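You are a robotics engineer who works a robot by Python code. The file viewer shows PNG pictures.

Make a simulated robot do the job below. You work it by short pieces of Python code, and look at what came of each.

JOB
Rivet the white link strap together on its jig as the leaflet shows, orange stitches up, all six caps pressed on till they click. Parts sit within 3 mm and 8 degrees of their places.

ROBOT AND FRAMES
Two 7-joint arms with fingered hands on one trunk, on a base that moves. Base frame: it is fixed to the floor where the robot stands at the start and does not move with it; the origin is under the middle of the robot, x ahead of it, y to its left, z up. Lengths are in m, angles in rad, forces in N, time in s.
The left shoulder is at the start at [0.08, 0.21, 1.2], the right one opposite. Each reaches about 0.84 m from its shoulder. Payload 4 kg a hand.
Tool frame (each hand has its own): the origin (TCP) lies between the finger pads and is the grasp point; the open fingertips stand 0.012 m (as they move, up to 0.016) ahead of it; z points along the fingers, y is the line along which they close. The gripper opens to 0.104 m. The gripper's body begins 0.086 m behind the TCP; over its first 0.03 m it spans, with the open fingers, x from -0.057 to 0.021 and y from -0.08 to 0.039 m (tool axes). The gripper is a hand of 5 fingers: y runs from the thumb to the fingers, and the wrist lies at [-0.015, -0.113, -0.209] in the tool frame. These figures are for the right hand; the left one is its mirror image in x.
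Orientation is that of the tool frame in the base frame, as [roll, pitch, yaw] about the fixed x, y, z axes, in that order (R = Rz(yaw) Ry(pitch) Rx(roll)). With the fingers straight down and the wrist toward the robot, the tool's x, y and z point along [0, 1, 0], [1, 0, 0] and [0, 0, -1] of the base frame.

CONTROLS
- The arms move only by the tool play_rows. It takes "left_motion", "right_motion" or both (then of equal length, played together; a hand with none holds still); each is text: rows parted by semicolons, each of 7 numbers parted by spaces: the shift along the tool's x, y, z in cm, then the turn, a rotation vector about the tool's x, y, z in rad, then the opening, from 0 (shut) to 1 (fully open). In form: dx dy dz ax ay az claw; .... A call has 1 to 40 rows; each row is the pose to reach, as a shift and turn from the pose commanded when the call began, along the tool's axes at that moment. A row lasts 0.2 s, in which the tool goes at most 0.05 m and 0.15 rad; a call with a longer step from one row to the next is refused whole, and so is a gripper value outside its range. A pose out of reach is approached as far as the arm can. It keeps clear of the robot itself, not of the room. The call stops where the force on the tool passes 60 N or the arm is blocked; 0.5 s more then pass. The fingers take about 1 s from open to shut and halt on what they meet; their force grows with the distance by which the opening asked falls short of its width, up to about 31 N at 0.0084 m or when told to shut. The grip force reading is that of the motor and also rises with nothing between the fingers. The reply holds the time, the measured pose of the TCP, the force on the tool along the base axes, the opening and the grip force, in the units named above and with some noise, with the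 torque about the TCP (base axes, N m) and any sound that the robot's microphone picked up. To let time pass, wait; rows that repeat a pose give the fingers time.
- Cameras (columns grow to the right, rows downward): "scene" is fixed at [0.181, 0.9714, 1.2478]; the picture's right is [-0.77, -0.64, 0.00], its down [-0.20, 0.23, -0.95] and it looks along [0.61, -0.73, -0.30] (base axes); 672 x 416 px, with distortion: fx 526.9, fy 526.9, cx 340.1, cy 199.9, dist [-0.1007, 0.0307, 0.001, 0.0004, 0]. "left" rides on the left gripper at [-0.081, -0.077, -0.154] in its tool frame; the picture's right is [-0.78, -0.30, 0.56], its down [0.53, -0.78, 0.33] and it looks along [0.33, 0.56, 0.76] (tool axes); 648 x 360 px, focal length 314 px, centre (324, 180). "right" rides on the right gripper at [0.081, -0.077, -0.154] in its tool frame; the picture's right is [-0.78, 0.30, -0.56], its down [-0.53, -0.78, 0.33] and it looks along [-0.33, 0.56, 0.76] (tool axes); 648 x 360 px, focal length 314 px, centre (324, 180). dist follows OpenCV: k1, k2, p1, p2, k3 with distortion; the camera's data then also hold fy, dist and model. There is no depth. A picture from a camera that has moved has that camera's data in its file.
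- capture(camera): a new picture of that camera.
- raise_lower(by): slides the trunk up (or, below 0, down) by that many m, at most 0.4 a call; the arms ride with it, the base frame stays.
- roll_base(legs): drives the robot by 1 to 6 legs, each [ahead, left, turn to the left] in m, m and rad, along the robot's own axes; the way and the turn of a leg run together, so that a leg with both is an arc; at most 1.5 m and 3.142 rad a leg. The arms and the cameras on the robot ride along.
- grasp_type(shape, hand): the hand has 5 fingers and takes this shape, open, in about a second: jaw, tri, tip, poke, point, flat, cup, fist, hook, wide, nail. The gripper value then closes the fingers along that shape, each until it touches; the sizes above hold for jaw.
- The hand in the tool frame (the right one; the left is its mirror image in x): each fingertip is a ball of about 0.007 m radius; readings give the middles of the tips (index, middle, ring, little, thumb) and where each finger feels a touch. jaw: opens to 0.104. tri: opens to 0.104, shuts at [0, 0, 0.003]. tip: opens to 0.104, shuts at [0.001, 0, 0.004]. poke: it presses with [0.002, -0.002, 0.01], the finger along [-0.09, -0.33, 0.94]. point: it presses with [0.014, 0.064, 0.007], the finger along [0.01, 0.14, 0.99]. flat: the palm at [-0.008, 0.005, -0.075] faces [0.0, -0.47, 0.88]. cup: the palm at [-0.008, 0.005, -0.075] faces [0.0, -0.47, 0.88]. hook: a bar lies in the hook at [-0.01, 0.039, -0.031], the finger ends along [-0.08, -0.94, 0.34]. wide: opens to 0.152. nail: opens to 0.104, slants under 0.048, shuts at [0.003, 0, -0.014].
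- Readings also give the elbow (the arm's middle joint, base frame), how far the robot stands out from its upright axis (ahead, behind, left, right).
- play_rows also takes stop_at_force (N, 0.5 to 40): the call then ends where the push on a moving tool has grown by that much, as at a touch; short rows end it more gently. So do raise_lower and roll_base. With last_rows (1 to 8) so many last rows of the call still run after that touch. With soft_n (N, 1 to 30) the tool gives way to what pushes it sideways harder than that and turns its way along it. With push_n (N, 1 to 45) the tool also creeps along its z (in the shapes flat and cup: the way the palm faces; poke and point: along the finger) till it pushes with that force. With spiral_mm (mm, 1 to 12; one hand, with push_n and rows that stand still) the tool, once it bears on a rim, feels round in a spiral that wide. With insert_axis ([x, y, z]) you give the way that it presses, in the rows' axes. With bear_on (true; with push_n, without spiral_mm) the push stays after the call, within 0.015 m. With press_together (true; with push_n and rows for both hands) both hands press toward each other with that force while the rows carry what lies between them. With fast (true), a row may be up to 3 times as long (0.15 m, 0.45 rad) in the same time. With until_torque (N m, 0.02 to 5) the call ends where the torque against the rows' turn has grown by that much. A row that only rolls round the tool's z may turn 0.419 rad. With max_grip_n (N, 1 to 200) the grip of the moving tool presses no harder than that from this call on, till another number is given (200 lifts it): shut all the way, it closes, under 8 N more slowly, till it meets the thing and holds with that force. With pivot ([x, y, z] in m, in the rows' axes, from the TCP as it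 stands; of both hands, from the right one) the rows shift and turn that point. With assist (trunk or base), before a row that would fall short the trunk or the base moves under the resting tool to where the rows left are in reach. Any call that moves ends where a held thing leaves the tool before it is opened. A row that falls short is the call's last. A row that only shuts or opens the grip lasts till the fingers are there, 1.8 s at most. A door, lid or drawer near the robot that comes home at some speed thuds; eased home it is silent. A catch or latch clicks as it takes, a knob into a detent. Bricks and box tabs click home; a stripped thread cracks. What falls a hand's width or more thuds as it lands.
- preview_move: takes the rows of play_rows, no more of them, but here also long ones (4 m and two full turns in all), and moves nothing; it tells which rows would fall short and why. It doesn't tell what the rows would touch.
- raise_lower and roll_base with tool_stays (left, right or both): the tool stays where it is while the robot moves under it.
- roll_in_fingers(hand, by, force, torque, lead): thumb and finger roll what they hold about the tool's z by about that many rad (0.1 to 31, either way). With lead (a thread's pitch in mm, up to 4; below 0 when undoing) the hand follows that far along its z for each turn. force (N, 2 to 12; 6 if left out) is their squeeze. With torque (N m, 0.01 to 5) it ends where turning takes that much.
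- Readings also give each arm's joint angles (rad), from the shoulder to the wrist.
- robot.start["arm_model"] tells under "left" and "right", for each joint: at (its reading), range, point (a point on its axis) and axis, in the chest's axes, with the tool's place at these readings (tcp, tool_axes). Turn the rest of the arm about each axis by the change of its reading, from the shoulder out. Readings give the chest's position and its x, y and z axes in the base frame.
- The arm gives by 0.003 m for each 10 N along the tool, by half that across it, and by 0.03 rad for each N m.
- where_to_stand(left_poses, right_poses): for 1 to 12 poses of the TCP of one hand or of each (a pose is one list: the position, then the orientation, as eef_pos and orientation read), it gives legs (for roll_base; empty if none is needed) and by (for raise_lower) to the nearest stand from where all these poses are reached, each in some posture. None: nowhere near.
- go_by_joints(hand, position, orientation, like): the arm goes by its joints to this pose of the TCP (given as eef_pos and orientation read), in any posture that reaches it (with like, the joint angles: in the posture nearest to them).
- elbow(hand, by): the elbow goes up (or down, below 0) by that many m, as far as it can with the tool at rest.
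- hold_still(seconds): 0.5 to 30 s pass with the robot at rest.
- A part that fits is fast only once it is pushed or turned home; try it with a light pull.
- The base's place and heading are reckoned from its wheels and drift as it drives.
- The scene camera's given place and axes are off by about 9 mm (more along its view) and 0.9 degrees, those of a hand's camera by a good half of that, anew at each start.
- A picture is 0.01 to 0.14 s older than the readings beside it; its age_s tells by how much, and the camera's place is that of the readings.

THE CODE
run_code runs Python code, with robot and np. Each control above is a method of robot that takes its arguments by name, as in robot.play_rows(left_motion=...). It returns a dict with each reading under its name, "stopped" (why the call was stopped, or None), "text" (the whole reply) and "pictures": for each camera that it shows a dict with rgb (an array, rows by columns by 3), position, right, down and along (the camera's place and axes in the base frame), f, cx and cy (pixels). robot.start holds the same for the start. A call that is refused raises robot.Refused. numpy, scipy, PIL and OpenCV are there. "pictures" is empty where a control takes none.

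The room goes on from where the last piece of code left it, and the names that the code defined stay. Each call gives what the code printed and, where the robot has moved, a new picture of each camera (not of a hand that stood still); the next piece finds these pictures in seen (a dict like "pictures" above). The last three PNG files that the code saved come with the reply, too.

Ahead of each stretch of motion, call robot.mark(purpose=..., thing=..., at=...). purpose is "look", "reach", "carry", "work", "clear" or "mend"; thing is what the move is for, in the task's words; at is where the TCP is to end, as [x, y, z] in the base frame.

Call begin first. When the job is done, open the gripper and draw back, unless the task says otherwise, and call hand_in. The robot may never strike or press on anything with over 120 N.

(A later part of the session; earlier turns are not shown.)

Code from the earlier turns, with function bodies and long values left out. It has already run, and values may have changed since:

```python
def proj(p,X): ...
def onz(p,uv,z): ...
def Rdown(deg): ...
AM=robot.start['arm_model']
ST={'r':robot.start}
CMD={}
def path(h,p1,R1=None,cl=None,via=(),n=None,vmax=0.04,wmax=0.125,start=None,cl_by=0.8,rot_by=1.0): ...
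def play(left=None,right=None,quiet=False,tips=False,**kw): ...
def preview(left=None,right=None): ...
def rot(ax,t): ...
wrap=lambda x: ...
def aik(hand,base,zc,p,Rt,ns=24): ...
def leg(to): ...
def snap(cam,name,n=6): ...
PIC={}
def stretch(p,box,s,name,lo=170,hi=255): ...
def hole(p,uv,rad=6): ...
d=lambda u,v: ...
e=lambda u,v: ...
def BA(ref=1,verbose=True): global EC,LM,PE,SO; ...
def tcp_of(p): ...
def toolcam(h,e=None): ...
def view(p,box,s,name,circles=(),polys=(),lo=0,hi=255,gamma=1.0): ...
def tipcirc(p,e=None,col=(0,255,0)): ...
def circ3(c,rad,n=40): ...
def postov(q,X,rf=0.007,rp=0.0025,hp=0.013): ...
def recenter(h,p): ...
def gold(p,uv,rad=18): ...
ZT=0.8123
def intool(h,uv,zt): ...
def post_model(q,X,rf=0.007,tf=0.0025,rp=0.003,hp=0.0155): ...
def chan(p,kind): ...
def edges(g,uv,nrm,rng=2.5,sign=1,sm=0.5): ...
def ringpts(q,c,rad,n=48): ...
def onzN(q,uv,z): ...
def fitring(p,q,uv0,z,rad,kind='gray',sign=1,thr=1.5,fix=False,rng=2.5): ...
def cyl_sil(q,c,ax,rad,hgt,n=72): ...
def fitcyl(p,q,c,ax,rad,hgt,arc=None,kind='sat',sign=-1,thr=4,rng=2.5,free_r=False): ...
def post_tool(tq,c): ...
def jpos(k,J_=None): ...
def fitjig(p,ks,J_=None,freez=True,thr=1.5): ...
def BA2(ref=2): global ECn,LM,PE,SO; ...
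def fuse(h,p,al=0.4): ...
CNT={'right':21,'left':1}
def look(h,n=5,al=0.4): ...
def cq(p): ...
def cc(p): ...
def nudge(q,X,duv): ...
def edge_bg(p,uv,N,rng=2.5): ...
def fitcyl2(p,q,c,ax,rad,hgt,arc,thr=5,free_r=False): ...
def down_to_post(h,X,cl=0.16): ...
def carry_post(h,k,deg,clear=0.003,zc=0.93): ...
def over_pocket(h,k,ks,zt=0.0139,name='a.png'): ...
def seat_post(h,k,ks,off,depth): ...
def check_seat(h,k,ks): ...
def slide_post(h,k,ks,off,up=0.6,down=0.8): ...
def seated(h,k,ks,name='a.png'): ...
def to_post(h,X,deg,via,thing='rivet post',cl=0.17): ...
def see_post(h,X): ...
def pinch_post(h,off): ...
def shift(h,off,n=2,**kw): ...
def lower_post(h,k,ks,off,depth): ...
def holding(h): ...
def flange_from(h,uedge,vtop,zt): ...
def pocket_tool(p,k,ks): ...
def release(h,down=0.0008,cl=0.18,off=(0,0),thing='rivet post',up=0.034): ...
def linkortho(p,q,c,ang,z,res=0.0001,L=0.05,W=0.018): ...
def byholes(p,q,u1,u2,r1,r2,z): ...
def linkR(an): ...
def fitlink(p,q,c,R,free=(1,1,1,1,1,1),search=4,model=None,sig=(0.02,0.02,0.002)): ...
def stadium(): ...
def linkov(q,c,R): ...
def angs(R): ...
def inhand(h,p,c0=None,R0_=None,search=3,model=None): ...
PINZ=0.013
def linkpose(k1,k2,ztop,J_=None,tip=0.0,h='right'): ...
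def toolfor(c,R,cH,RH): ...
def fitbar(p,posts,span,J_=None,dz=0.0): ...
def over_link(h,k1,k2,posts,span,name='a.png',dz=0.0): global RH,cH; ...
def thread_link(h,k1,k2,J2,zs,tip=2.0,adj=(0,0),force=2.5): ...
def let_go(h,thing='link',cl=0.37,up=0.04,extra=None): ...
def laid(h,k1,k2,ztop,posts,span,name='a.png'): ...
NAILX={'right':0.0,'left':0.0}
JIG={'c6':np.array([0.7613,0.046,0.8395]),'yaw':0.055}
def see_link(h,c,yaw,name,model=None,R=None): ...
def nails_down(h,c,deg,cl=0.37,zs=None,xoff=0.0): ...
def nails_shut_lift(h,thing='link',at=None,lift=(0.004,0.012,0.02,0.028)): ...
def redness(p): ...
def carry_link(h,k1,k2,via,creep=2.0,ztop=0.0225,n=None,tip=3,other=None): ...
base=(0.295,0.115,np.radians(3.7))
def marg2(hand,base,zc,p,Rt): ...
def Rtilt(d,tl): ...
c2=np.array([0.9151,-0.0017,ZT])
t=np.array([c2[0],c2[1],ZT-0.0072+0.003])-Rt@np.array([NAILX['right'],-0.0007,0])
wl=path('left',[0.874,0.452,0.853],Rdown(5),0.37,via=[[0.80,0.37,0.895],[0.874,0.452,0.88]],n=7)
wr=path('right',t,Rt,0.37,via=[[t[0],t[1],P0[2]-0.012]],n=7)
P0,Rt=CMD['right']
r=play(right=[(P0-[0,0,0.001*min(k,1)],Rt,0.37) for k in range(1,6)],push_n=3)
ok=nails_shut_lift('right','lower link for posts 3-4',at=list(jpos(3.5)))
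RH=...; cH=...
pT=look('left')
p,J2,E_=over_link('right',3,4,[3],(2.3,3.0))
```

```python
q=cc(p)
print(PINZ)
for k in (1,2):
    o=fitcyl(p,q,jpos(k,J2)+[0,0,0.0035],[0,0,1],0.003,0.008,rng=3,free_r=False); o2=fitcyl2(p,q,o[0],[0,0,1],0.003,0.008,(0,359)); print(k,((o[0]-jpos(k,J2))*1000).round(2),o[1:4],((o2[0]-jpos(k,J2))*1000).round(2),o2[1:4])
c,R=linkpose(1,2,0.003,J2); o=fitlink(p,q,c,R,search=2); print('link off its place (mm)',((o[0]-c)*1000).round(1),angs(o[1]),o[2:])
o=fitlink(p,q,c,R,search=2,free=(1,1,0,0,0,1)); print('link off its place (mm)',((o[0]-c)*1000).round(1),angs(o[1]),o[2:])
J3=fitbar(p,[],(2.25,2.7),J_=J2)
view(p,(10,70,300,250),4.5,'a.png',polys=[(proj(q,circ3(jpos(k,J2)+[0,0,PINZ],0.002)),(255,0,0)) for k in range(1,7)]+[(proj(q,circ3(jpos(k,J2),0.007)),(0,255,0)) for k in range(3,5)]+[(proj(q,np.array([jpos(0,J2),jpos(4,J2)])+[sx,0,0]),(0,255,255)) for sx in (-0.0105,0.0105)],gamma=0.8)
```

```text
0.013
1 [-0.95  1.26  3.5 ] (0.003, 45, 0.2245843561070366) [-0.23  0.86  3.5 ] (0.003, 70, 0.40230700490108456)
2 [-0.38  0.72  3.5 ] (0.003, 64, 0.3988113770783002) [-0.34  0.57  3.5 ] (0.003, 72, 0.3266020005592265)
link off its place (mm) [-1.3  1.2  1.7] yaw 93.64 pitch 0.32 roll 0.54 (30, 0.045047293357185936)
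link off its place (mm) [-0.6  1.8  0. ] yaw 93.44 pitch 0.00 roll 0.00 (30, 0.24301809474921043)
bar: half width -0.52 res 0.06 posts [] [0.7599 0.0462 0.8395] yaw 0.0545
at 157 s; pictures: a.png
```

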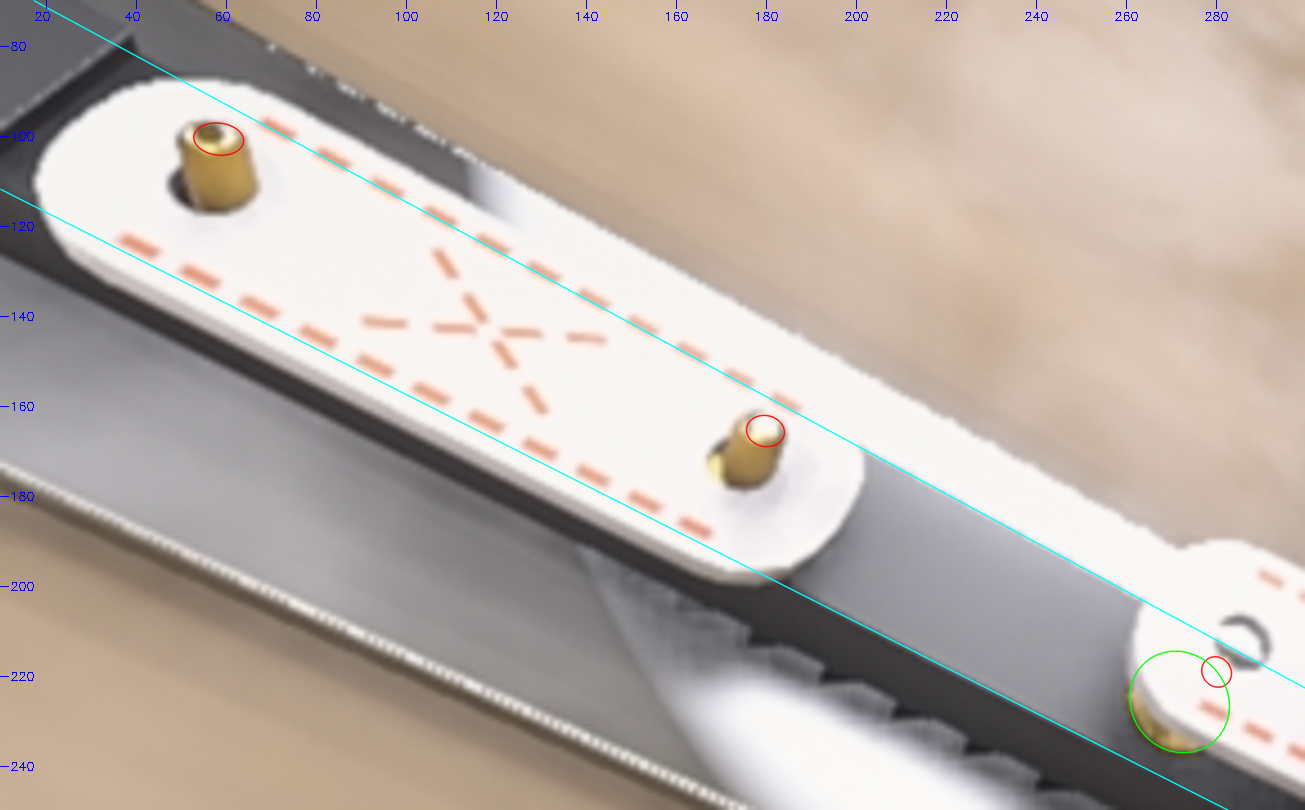

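```python
J2=fitbar(p,[3],(2.25,2.7),dz=0.0007); J2['yaw']=0.056; J2['c6']=J2['c6']*1.0
Jm=fitbar(p,[3],(2.25,2.7),dz=0.0007); a3=jpos(3,Jm); J2['c6']=J2['c6']+a3-jpos(3,J2); print(jpos(3,J2),jpos(3,J3))
thread_link('right',3,4,J2,[(20,2.5),(18.0,2)])
p,J2,E_=over_link('right',3,4,[3],(2.25,2.7),dz=0.0007)
```

```text
bar: half width -0.56 res 0.04 posts [[0.38, 0.47]] [0.7596 0.0463 0.8402] yaw 0.0545
bar: half width -0.56 res 0.04 posts [[0.38, 0.47]] [0.7596 0.0463 0.8402] yaw 0.0545
[0.7498 0.226  0.8402] [0.7501 0.2259 0.8395]
first step [-2.5495  0.3692 -0.714 ]
t 158.4 stopped None {'right_touch': [[-0.0009, 0.0119, -0.0079], None, None, None, [-0.0006, -0.0136, -0.007]]}
  right [0.7531 0.1984 0.8487] dir 3.34 z [-0.001  0.129 -0.992] F [-0.5, -0.7, 0.0] gap 0.02 g 4.9 q [ 0.08  0.55 -1.07  1.67 -0.01 -1.49  1.08] el [0.5364, -0.1118, 0.9385]
    [[0.0028, 0.0174, -0.0124], [-0.0092, -0.003, -0.0566], [-0.0248, -0.0064, -0.0639], [-0.0368, -0.0061, -0.0692], [0.0025, -0.0192, -0.015]]
in hand [-0.174  -0.6282 -9.2303] turn about tool x,y,z [ 0.31 -9.77  0.46] 23 0.087
bar: half width -0.61 res 0.03 posts [[2.63, 0.26]] [0.7608 0.0486 0.8402] yaw 0.0568
 pin 3 from hole (tool mm) [1.95 0.4  0.93]
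 pin 4 from hole (tool mm) [1.57 0.61 3.41]
at 158 s; pictures: scene, a.png
```

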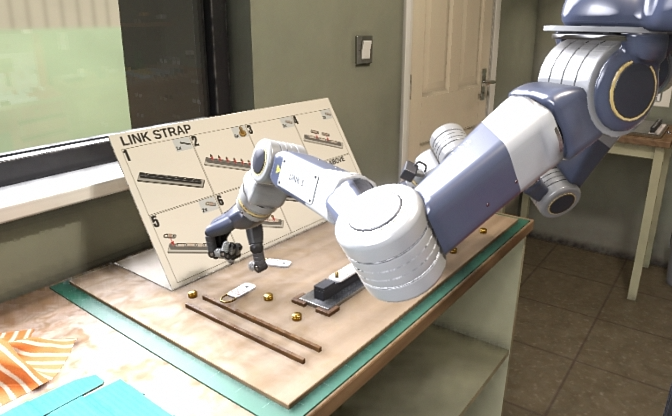

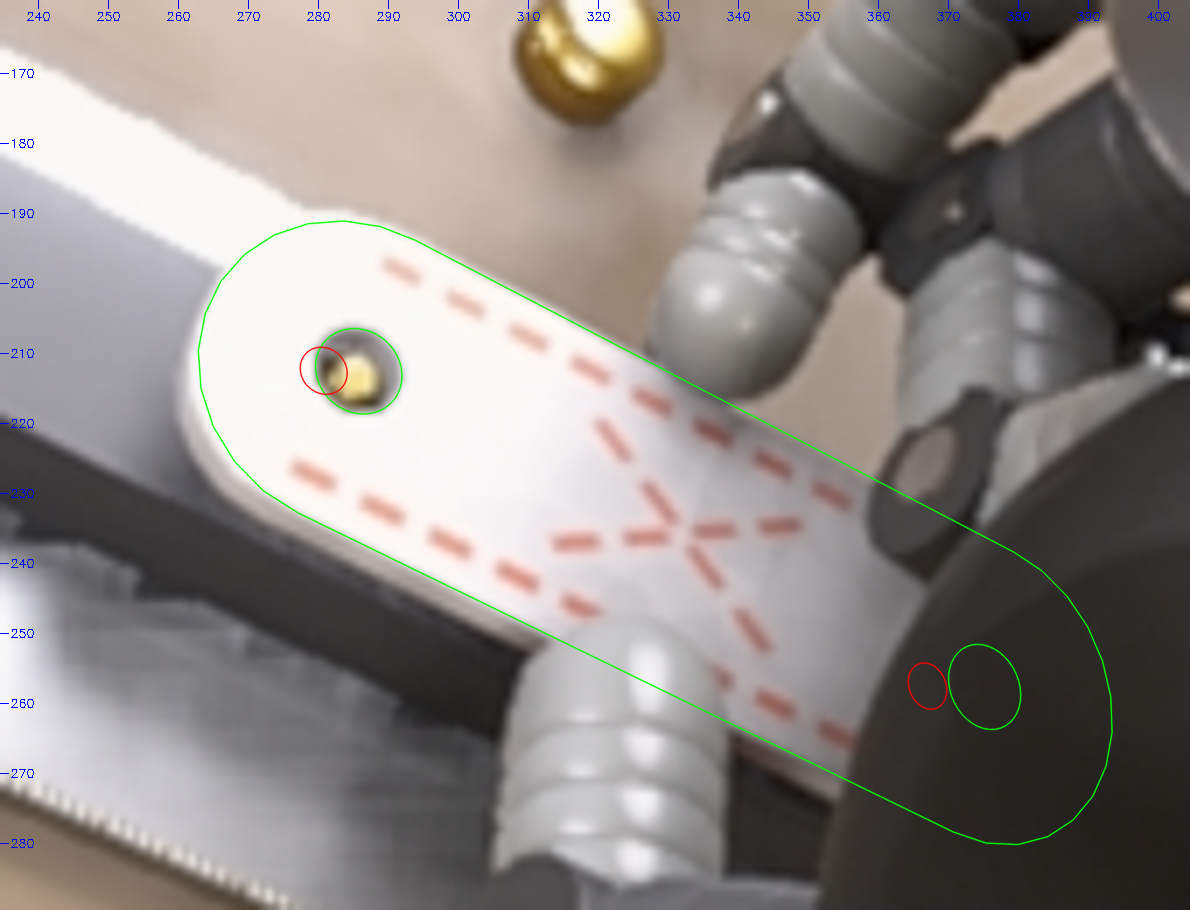

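```python
def pinfit(p,k,J_,z0=0.0035,z1=0.0115):
    q=cc(p); o=fitcyl(p,q,jpos(k,J_)+[0,0,z0],[0,0,1],0.003,z1-z0,rng=3); o2=fitcyl2(p,q,o[0],[0,0,1],0.003,z1-z0,(0,359))
    return (o[0]+o2[0])/2-[0,0,z0]-jpos(k,J_)
def report(h,p,k1,k2,J2,name='a.png'):
    q=cc(p); P0,Rt=CMD[h]; cw=P0+Rt@cH; Rw=Rt@RH
    for k,sx in ((k1,0.03),(k2,-0.03)):
        hw=cw+Rw@np.array([sx,0,-0.003]); print(' pin',k,'from hole (link mm: along, across, down)',((jpos(k,J2)+[0,0,PINZ]-hw)@Rw*[1000,-1000,-1000]).round(2))
    u0=235 if h=='right' else 243
    view(p,(u0,160,u0+170,290),7,name,polys=linkov(q,cw,Rw)+[(proj(q,circ3(jpos(k,J2)+[0,0,PINZ],0.002)),(255,0,0)) for k in range(1,7)],gamma=0.8)
pA=PIC['R%d'%(CNT['right']-1)]
for pp in (pA,p):
    J_=fitbar(pp,[],(2.25,2.65),dz=0.0007); q=cc(pp)
    c,R=linkpose(1,2,0.003,JIG); o=fitlink(pp,q,c,R,search=3); print('link12',o[0],angs(o[1]),'pins',[(pinfit(pp,k,J_)*1000).round(2) for k in (1,2)])
```

```text
bar: half width -0.56 res 0.04 posts [] [0.7596 0.0459 0.8402] yaw 0.0545
link12 [0.7437 0.3169 0.8442] yaw 93.64 pitch 0.32 roll 0.54 pins [array([-1.  ,  0.91,  0.  ]), array([-0.53,  0.77,  0.  ])]
bar: half width -0.61 res 0.03 posts [] [0.761  0.046  0.8402] yaw 0.0572
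link12 [0.7445 0.3167 0.8435] yaw 93.90 pitch 0.29 roll 0.49 pins [array([-1.07,  0.23,  0.  ]), array([-0.62,  0.5 ,  0.  ])]
at 158 s; pictures: none, as the robot has not moved
```

```python
J2=dict(c6=np.array([0.7610,0.0463,0.8402]),yaw=0.0572)
report('right',p,3,4,J2)
thread_link('right',3,4,J2,[(16.5,2),(15,2),(13.5,1.5),(12,1),(10.5,0.5)])
p=look('right'); cH,RH=inhand('right',p,cH,RH,search=2); q=cc(p)
J_=fitbar(p,[],(2.25,2.65),dz=0.0007); c,R=linkpose(1,2,0.003,JIG); o=fitlink(p,q,c,R,search=3); print('link12',o[0],angs(o[1]))
report('right',p,3,4,J2)
```

```text
pin 3 from hole (link mm: along, across, down) [-0.24  0.4   0.68]
 pin 4 from hole (link mm: along, across, down) [-0.18  0.64  3.19]
first step [ 0.5267 -0.3214 -1.4115]
t 159.8 stopped None {'right_touch': [[-0.0008, 0.012, -0.0087], None, None, None, [-0.0011, -0.0141, -0.0071]]}
  right [0.7533 0.1994 0.8432] dir 3.78 z [-0.009  0.155 -0.988] F [-0.1, 0.3, 0.0] gap 0.0202 g 5.1 q [ 0.11  0.52 -1.07  1.67 -0.01 -1.44  1.06] el [0.5321, -0.1164, 0.9339]
    [[0.0028, 0.0174, -0.0124], [-0.0092, -0.003, -0.0566], [-0.0262, -0.0049, -0.0637], [-0.0368, -0.0061, -0.0692], [0.0028, -0.02, -0.0132]]
in hand [-0.0676 -0.8433 -9.267 ] turn about tool x,y,z [-0.57 -9.88  0.73] 24 0.103
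bar: half width -0.63 res 0.04 posts [] [0.7593 0.0459 0.8402] yaw 0.0504
link12 [0.7446 0.317  0.8435] yaw 93.68 pitch 0.48 roll 0.34
 pin 3 from hole (link mm: along, across, down) [-0.33 -0.07 -5.22]
 pin 4 from hole (link mm: along, across, down) [-0.33  0.25 -4.46]
at 160 s; pictures: scene, right, a.png
```

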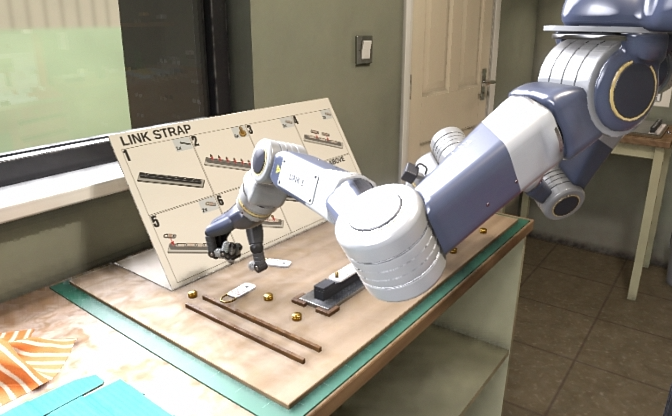

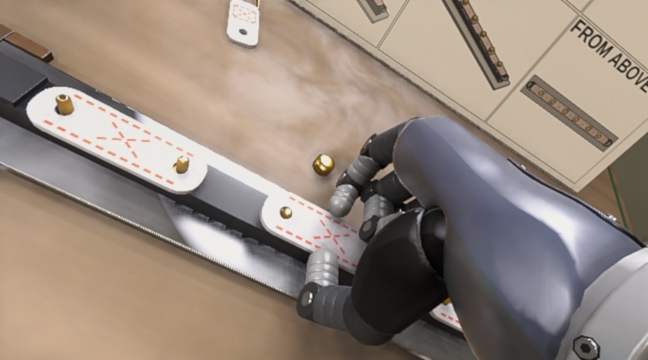

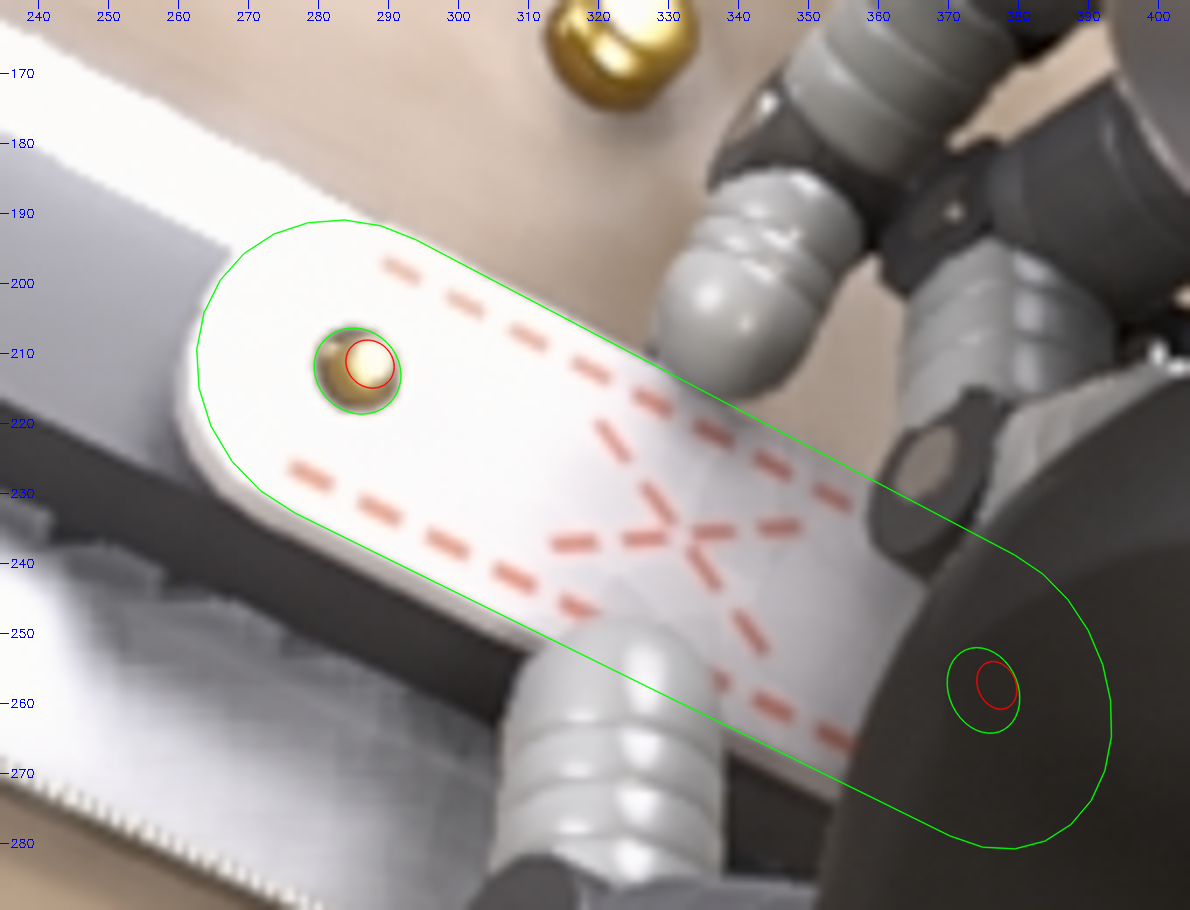

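```python
r=thread_link('right',3,4,J2,[(8.5,0.3),(6.5,0),(4.5,0),(2.8,0)])
p=look('right'); c_,R_=inhand('right',p,cH,RH,search=2); P0,Rt=CMD['right']; print(P0+Rt@c_,angs(Rt@R_))
if (P0+Rt@c_)[2]<0.8455 and abs(np.degrees(np.arcsin((Rt@R_)[2,0])))<2:
    let_go('right')
    p=look('right'); q=cc(p); c,R=linkpose(3,4,0.003,JIG); o=fitlink(p,q,c,R,search=3); print('link34',o[0],(o[0]-c)*1000,angs(o[1]),o[2:]); uv=proj(q,c)[0]
    view(p,(uv[0]-85,uv[1]-60,uv[0]+85,uv[1]+60),7,'a.png',gamma=0.8)
```

```text
first step [-0.0574 -0.2356 -2.6533]
t 161.5 stopped stopped in row 5 (right hand): the force on the tool changed by as much as was asked; the commanded pose now lies on the row's line, as far along as the tool got {'right_touch': [[-0.0009, 0.0117, -0.008], None, None, None, [-0.0012, -0.0146, -0.0064]]}
  right [0.7544 0.1986 0.835 ] dir 3.82 z [-0.02   0.168 -0.986] F [-0.2, 0.5, -1.1] gap 0.0202 g 4.5 q [ 0.12  0.51 -1.07  1.66 -0.   -1.41  1.06] el [0.5237, -0.1144, 0.9325]
    [[0.0028, 0.0174, -0.0124], [-0.0092, -0.003, -0.0566], [-0.0262, -0.0049, -0.0637], [-0.0368, -0.0061, -0.0692], [0.0028, -0.02, -0.0132]]
in hand [-0.0119 -0.8449 -9.233 ] turn about tool x,y,z [ -0.64 -10.34   0.79] 24 0.1
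[0.7537 0.1967 0.8441] yaw 92.97 pitch -0.60 roll -0.09
t 163.6 stopped None {}
  right [0.7525 0.1971 0.8745] dir 3.51 z [-0.003 -0.    -1.   ] F [0.2, 0.5, -0.4] gap 0.0398 g 0.1 q [-0.03  0.67 -1.03  1.64  0.01 -1.67  1.06] el [0.5656, -0.0863, 0.9572]
link34 [0.7538 0.1966 0.8442] [0.7124 0.8184 1.6532] yaw 93.26 pitch -0.21 roll 0.33 (26, 0.03928244353636501)
at 164 s; pictures: scene, right, a.png
```

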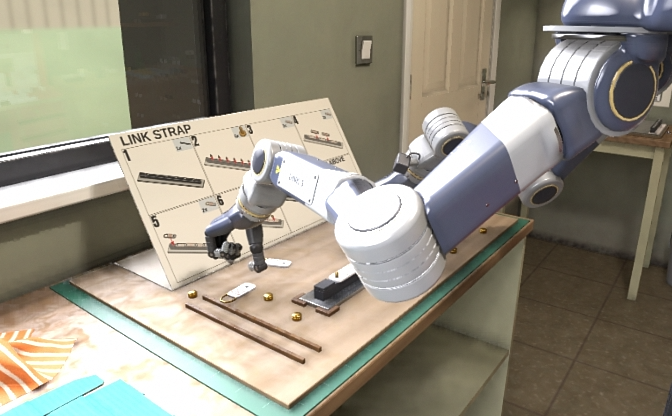

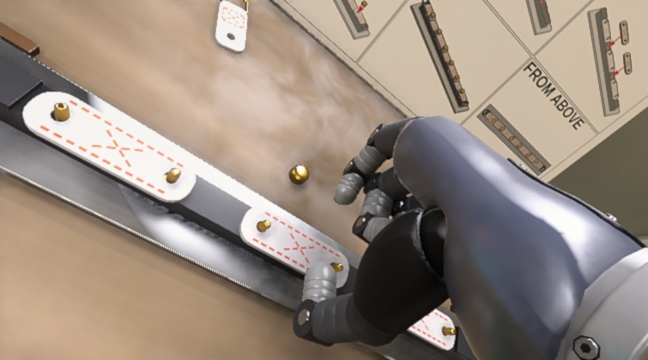

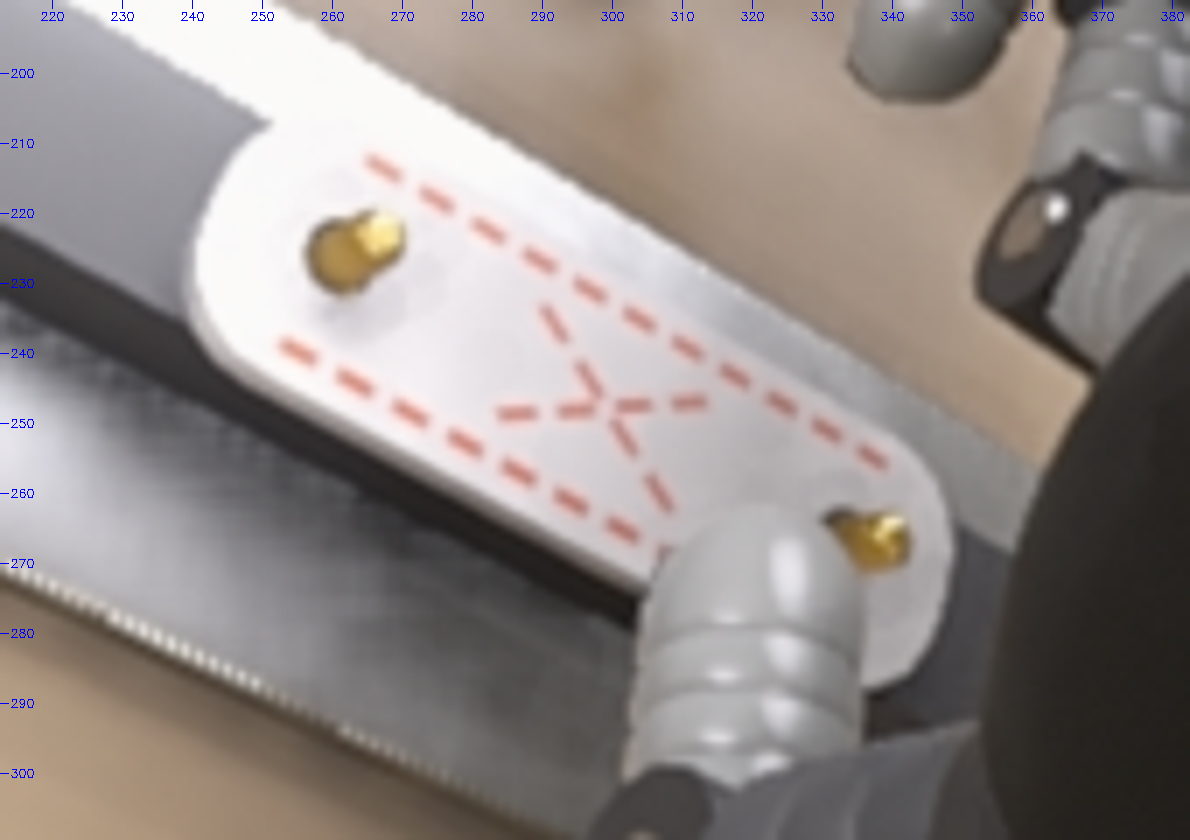

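```python
pRef=p; q=cc(p)
Jr=fitbar(p,[],(2.25,2.7),dz=0.0013)
for k in (1,2,3,6): print(k,(pinfit(p,k,Jr)*1000).round(2))
c,R=linkpose(1,2,0.003,Jr); o=fitlink(p,q,c,R,search=3); print('link12',o[0],(o[0]-c)*1000,angs(o[1]),o[2:])
view(p,(20,70,480,360),2.8,'a.png',polys=[(proj(q,circ3(jpos(k,Jr)+[0,0,PINZ],0.002)),(255,0,0)) for k in range(1,7)],gamma=0.8)
w=path('right',[0.915,-0.184,0.848],Rdown(72),0.37,via=[[0.80,0.10,0.90],[0.915,-0.16,0.89]])
print(len(w),preview(right=w))
print(marg2('right',base,1.2,[0.915,-0.184,0.805],Rdown(72)),marg2('right',base,1.2,[0.912,-0.093,0.812],Rdown(-67)))
```

```text
bar: half width -0.62 res 0.05 posts [] [0.7621 0.046  0.8408] yaw 0.0596
1 [-0.55  1.06  0.  ]
2 [-0.42  1.3   0.  ]
3 [0.21 1.16 0.  ]
6 [0.37 1.01 0.  ]
link12 [0.7452 0.3176 0.8438] [-0.8019  2.      0.0191] yaw 93.77 pitch 0.23 roll 0.40 (30, 0.03925016004153292)
15 every row is in reach
right fingertips at the last pose, as now bent (base frame): [[0.922, -0.158, 0.861], [0.922, -0.191, 0.894], [0.937, -0.198, 0.902], [0.948, -0.203, 0.909], [0.905, -0.21, 0.862]]
(np.float64(0.51), np.float64(0.579)) (np.float64(0.53), np.float64(0.511))
at 164 s; pictures: scene, a.png
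```

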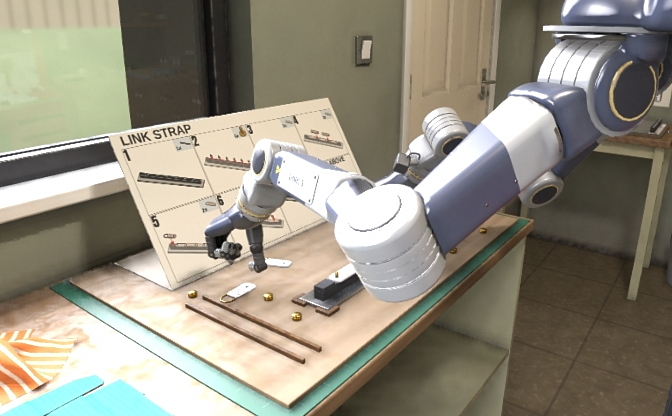

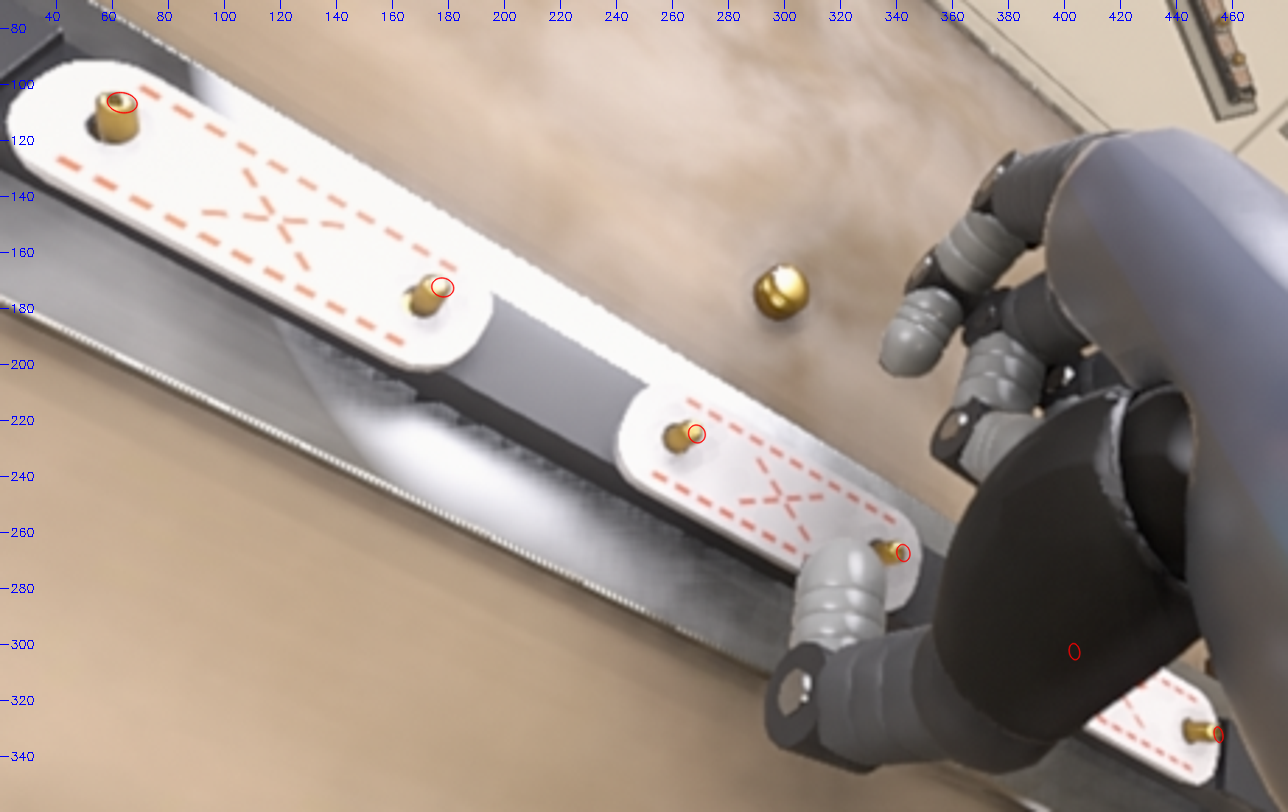

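```python
PINS={k:jpos(k,Jr)+pinfit(pRef,k,Jr) for k in (1,2,3,6)}; L12=(o[0].copy(),o[1].copy())
c,R=linkpose(3,4,0.003,Jr); o=fitlink(pRef,cc(pRef),c,R,search=3); L34=(o[0].copy(),o[1].copy())
robot.mark(purpose='reach',thing='upper link for posts 2-3',at=[0.915,-0.184,0.808])
play(right=w+w[-1:])
p,c5,R5=see_link('right',[0.915,-0.184],162,'a.png')
```

```text
t 167.7 stopped None {}
  right [ 0.9148 -0.1843  0.8457] dir 71.92 z [ 0.004  0.002 -1.   ] F [-0.2, 0.6, -0.8] gap 0.0398 g 0.1 q [ 0.67  1.1  -0.78  0.58  1.33 -1.48 -1.5 ] el [0.5943, -0.2496, 1.0522]
right [ 0.912  -0.1827  0.8165] yaw 161.63 pitch -0.12 roll 0.80 (26, 0.025982736325502742)
at 168 s; pictures: scene, right, a.png
```

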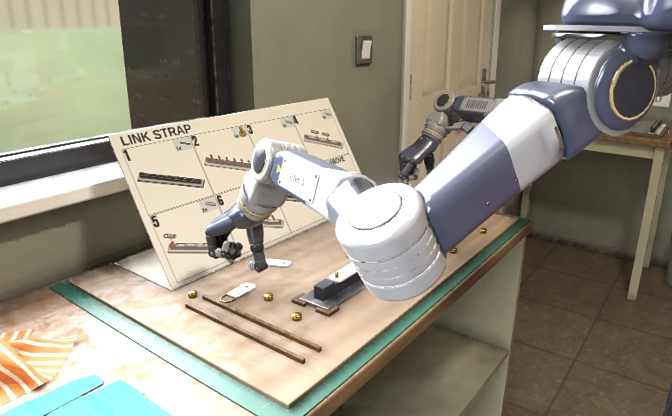

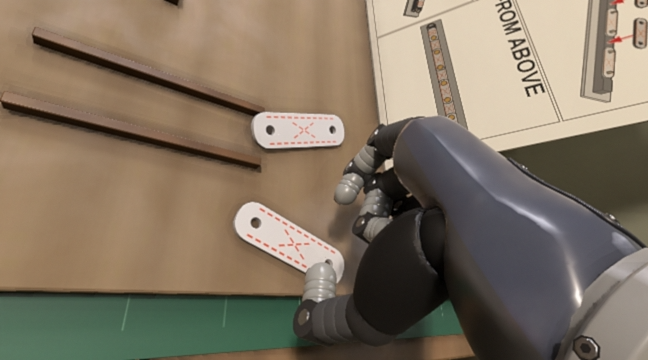

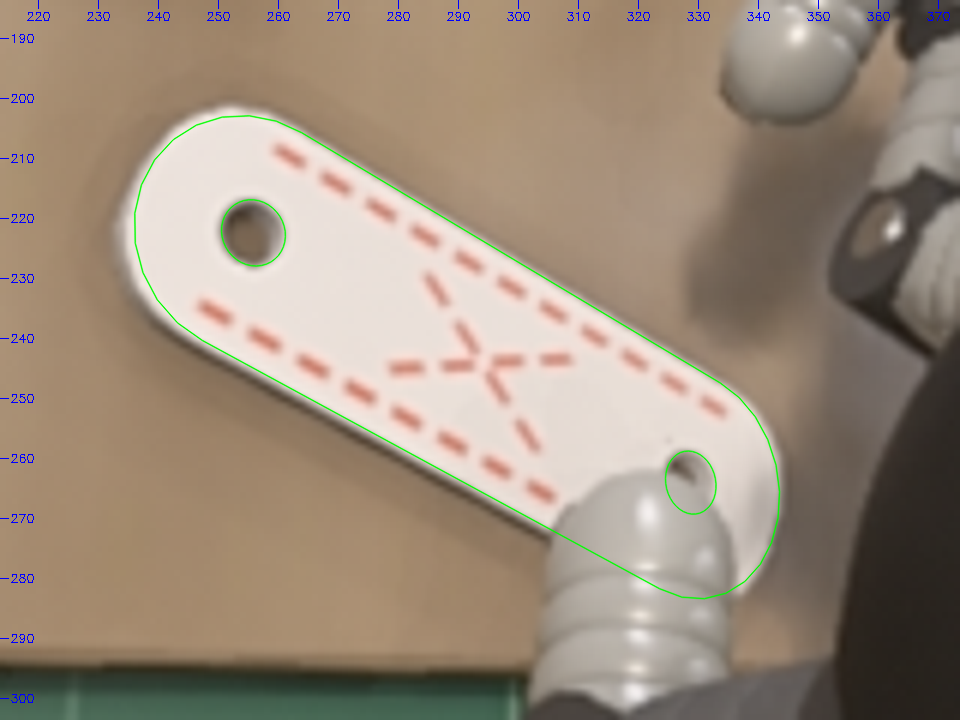

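```python
q=cc(p)
print('edge',[onz(q,uv,ZT).round(4) for uv in ((50,290.5),(230,293.5),(295,294.5))])
print('holes l4',[onz(q,hole(p,uv,6),0.819).round(4) for uv in ((270,129),(333,129))])
R0=linkR(np.radians(22.5))@rot(np.array([1.,0,0]),np.radians(18))
o=fitlink(p,q,np.array([0.911,-0.092,0.82]),R0,search=4); print(o[0],angs(o[1]),o[2:]); c4,R4=o[0],o[1]
view(p,(220,90,370,190),8,'a.png',polys=linkov(q,c4,R4),gamma=0.8)
p4a=p
```

```text
edge [array([ 0.7945, -0.2215,  0.8123]), array([ 0.8751, -0.2165,  0.8123]), array([ 0.9176, -0.2138,  0.8123])]
holes l4 [array([ 0.8841, -0.1035,  0.819 ]), array([ 0.939 , -0.0809,  0.819 ])]
[ 0.9121 -0.0925  0.8191] yaw 22.61 pitch -0.58 roll 16.25 (30, 0.03607782042654151)
at 168 s; pictures: a.png
```

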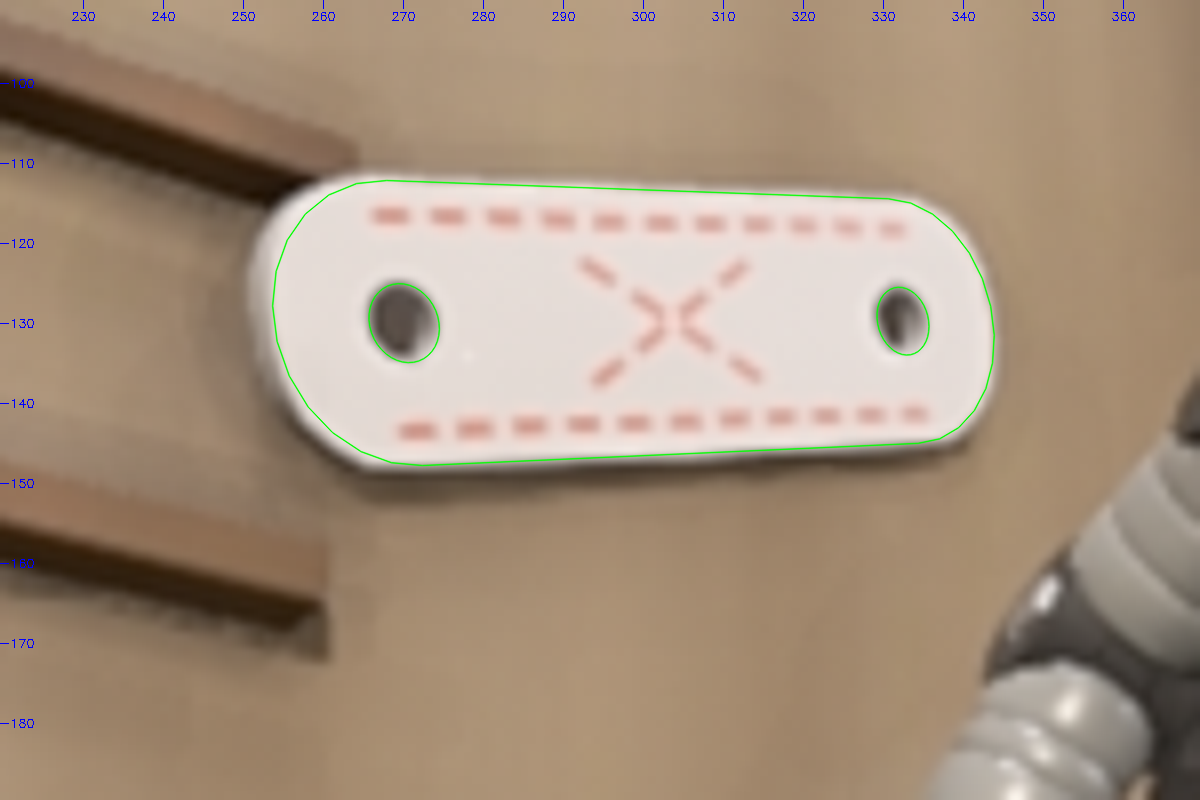

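```python
nails_down('right',c5,71.6,cl=0.35)
ok=nails_shut_lift('right','upper link for posts 2-3',at=list(jpos(2.5)))
if ok:
    p=look('right'); cH,RH=inhand('right',p); view(p,(235,160,405,290),7,'a.png',polys=linkov(toolcam('right'),cH,RH),gamma=0.8)
```

```text
t 170.3 stopped None {'right_touch': [[0.0044, 0.0224, -0.0074], None, None, None, None]}
  right [ 0.9125 -0.1825  0.805 ] dir 71.92 z [ 0.005  0.002 -1.   ] F [-0.9, 0.1, 2.7] gap 0.0373 g 0.1 q [ 0.64  1.06 -0.77  0.5   1.32 -1.41 -1.59] el [0.5937, -0.2397, 1.0386]
t 171.4 stopped None {'right_touch': [[0.0016, 0.012, -0.0088], None, None, None, [0.0017, -0.0164, -0.0091]]}
  right [ 0.9126 -0.1824  0.8047] dir 71.92 z [ 0.004  0.002 -1.   ] F [0.3, -0.3, 3.1] gap 0.0229 g 5.2 q [ 0.64  1.06 -0.77  0.5   1.32 -1.41 -1.59] el [0.5937, -0.2397, 1.0386]
    [[0.0033, 0.0172, -0.0139], [-0.0085, -0.0038, -0.0476], [-0.0248, -0.0072, -0.0561], [-0.0358, -0.0076, -0.0616], [0.0018, -0.0209, -0.0147]]
t 172.6 stopped None {'right_touch': [[0.0004, 0.0123, -0.0088], None, None, None, [0.0, -0.0142, -0.0079]]}
  right [ 0.9118 -0.1825  0.8316] dir 71.92 z [ 0.004  0.002 -1.   ] F [0.1, -1.2, -0.3] gap 0.0203 g 5.0 q [ 0.67  1.06 -0.77  0.6   1.3  -1.46 -1.51] el [0.5926, -0.2433, 1.0421]
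    [[0.0033, 0.017, -0.0125], [-0.0083, -0.0022, -0.056], [-0.0254, -0.0062, -0.064], [-0.0379, -0.0058, -0.0687], [0.0012, -0.0191, -0.0154]]
in hand [ -0.5014  -0.5702 -10.3038] turn about tool x,y,z [ 1.47 -3.13  0.41] 21 0.085
at 173 s; pictures: scene, right, a.png
```

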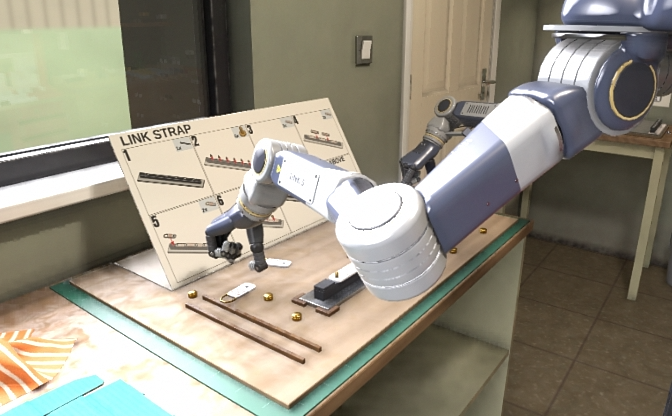

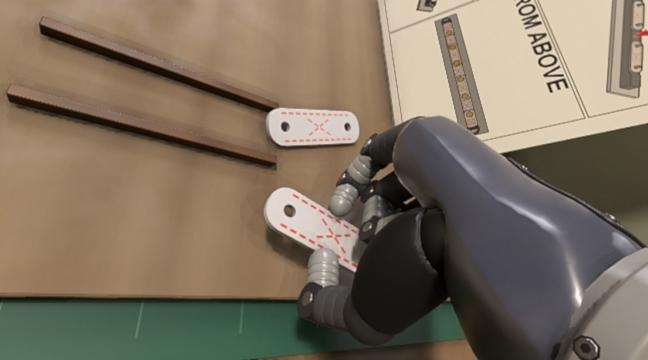

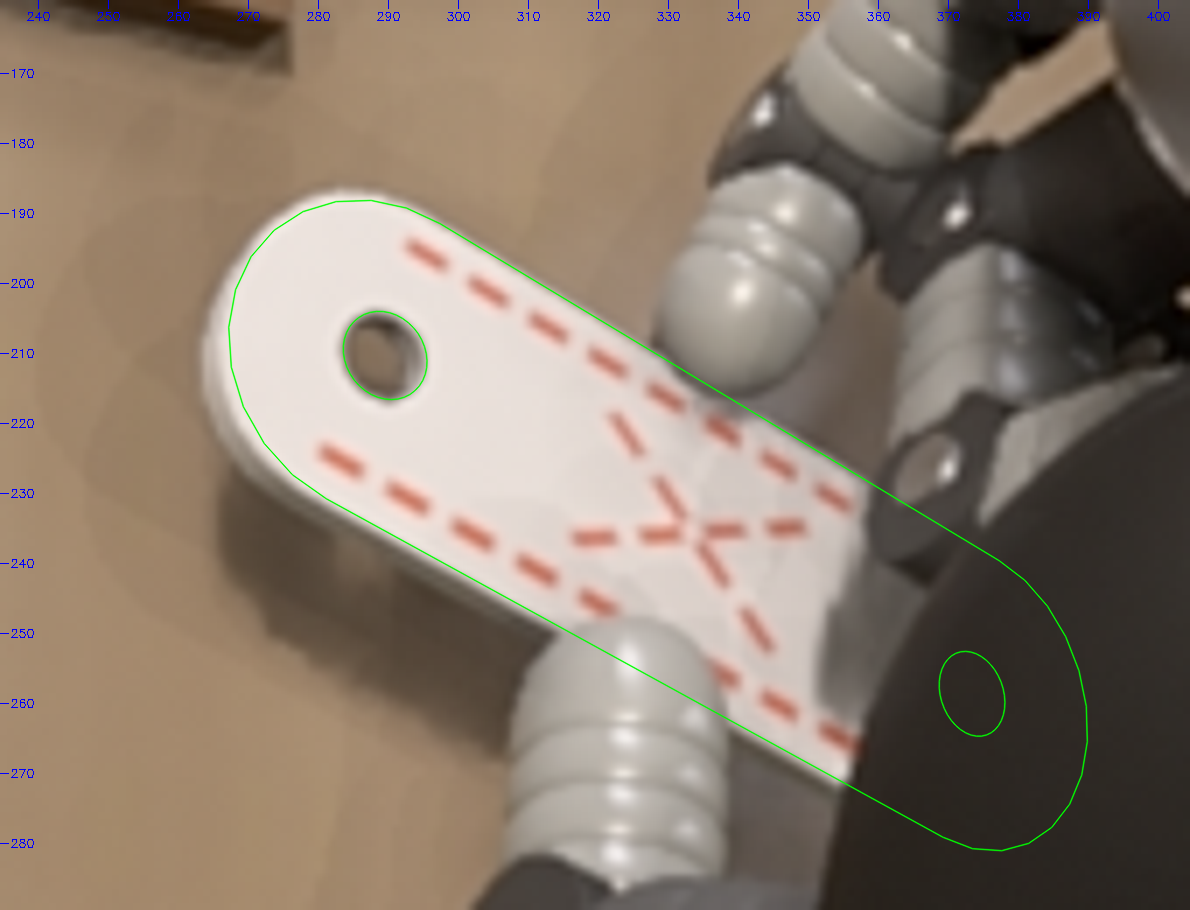

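```python
JIG0=dict(JIG); JIG=dict(c6=np.array([0.7610,0.0466,0.8405]),yaw=0.057)
carry_link('right',2,3,[[0.90,-0.13,0.895],[0.80,0.15,0.90]],creep=6,ztop=0.0225)
def anchorJ(p,ref,ka,kb,free=(1,1,1,1,1,1)):
    """pins ka,kb as seen in p, carried over from the reference picture by a laid link"""
    q=cc(p); o=fitlink(p,q,ref[0],ref[1],search=3,free=free); d=o[0]-ref[0]; dy=np.arctan2(o[1][1,0],o[1][0,0])-np.arctan2(ref[1][1,0],ref[1][0,0])
    print('anchor moved',(d*1000).round(2),'yaw %.2f'%np.degrees(dy),angs(o[1]),o[2:])
    Rz=linkR(dy); A,B=[o[0]+Rz@(PINS[k]-ref[0]) for k in (ka,kb)]; u=(A-B); yaw=np.arctan2(u[1],u[0])-np.pi/2
    J_=dict(c6=np.zeros(3),yaw=yaw); J_['c6']=(A+B)/2-jpos((ka+kb)/2,J_); return J_
p=look('right'); cH,RH=inhand('right',p,cH,RH,search=2)
J2=anchorJ(p,L12,2,3); print(J2, 'pin1',pinfit(p,1,J2)*1000); report('right',p,2,3,J2)
```

```text
t 177.1 stopped None {'right_touch': [[-0.0005, 0.0116, -0.0082], None, None, None, [-0.001, -0.0136, -0.0083]]}
  right [0.7528 0.2584 0.8511] dir 3.72 z [ 0.016  0.102 -0.995] F [-1.0, 0.0, -0.6] gap 0.0203 g 5.0 q [-0.18  0.68 -1.    1.48 -0.01 -1.51  1.2 ] el [0.5659, -0.0625, 0.9584]
in hand [-0.6255 -0.6877 -9.1467] turn about tool x,y,z [ -1.15 -11.64  -0.45] 22 0.159
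anchor moved [-3.09 -2.05  0.45] yaw -0.05 yaw 93.72 pitch 0.13 roll 1.00 (29, 0.06260261926591681)
{'c6': array([0.7608, 0.0453, 0.8412]), 'yaw': np.float64(0.06899800615983986)} pin1 [ 0.2972 -0.093   0.    ]
 pin 2 from hole (link mm: along, across, down) [-0.82 -4.26  1.27]
 pin 3 from hole (link mm: along, across, down) [-0.53 -4.44  7.18]
at 177 s; pictures: scene, right, a.png
```

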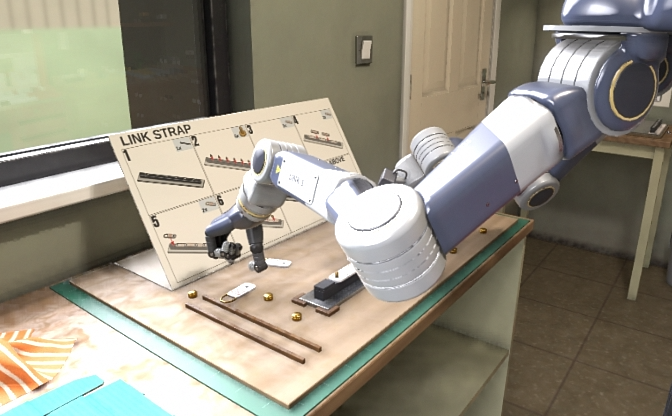

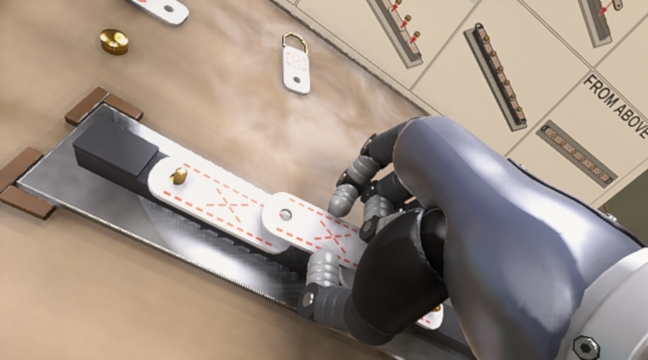

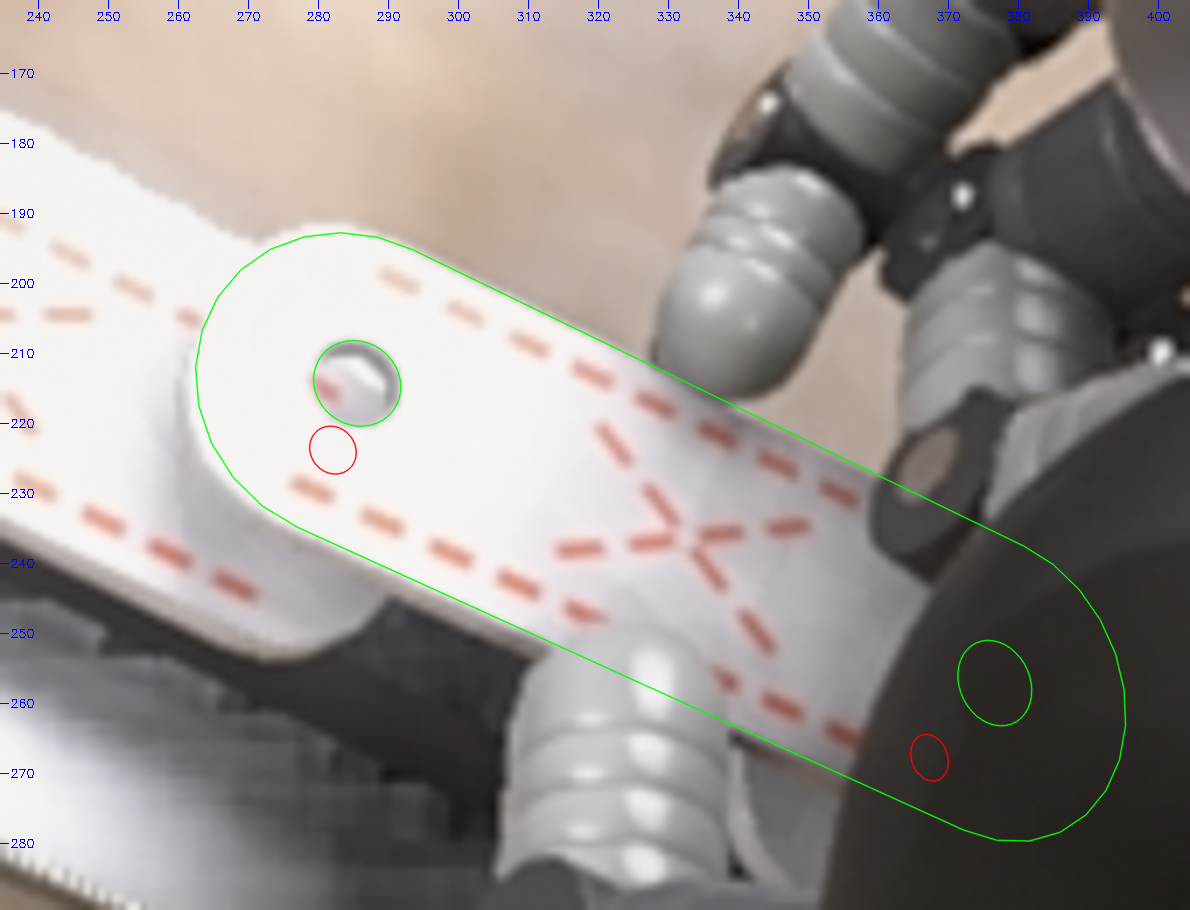

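```python
PINS[2]=PINS[2]+[0.0001,0,0]; PINS[3]=PINS[3]-[0.0002,0,0]
J2=anchorJ(p,L12,2,3)
thread_link('right',2,3,J2,[(21.5,3.5),(20,2.5),(18.2,2)])
p=look('right'); cH,RH=inhand('right',p,cH,RH,search=2)
J2=anchorJ(p,L12,2,3); print(J2, 'pin1',pinfit(p,1,J2)*1000); report('right',p,2,3,J2)
```

```text
anchor moved [-3.09 -2.05  0.45] yaw -0.05 yaw 93.72 pitch 0.13 roll 1.00 (29, 0.06260261926591681)
first step [-4.3783 -1.3661  1.2207]
t 178.1 stopped None {'right_touch': [[-0.0008, 0.0118, -0.0087], None, None, None, [-0.0005, -0.0141, -0.0071]]}
  right [0.7491 0.258  0.8509] dir 3.02 z [-0.029  0.158 -0.987] F [0.4, -0.1, -0.5] gap 0.0203 g 4.7 q [-0.15  0.66 -0.97  1.51  0.03 -1.49  1.2 ] el [0.5632, -0.0678, 0.9531]
    [[0.0036, 0.0172, -0.0146], [-0.0083, -0.0022, -0.056], [-0.0244, -0.0043, -0.0637], [-0.0368, -0.0062, -0.0693], [0.0023, -0.02, -0.0144]]
in hand [-0.5693 -0.7734 -9.2625] turn about tool x,y,z [ -1.18 -12.13  -0.39] 22 0.153
anchor moved [-2.25 -1.86  0.21] yaw 0.06 yaw 93.83 pitch 0.22 roll 0.96 (28, 0.06291088675115475)
{'c6': array([0.7611, 0.0455, 0.841 ]), 'yaw': np.float64(0.06599951973133433)} pin1 [ 0.084  -0.1977  0.    ]
 pin 2 from hole (link mm: along, across, down) [-0.16  0.17  1.42]
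 pin 3 from hole (link mm: along, across, down) [-0.09  0.45  4.2 ]
at 178 s; pictures: scene, right, a.png
```

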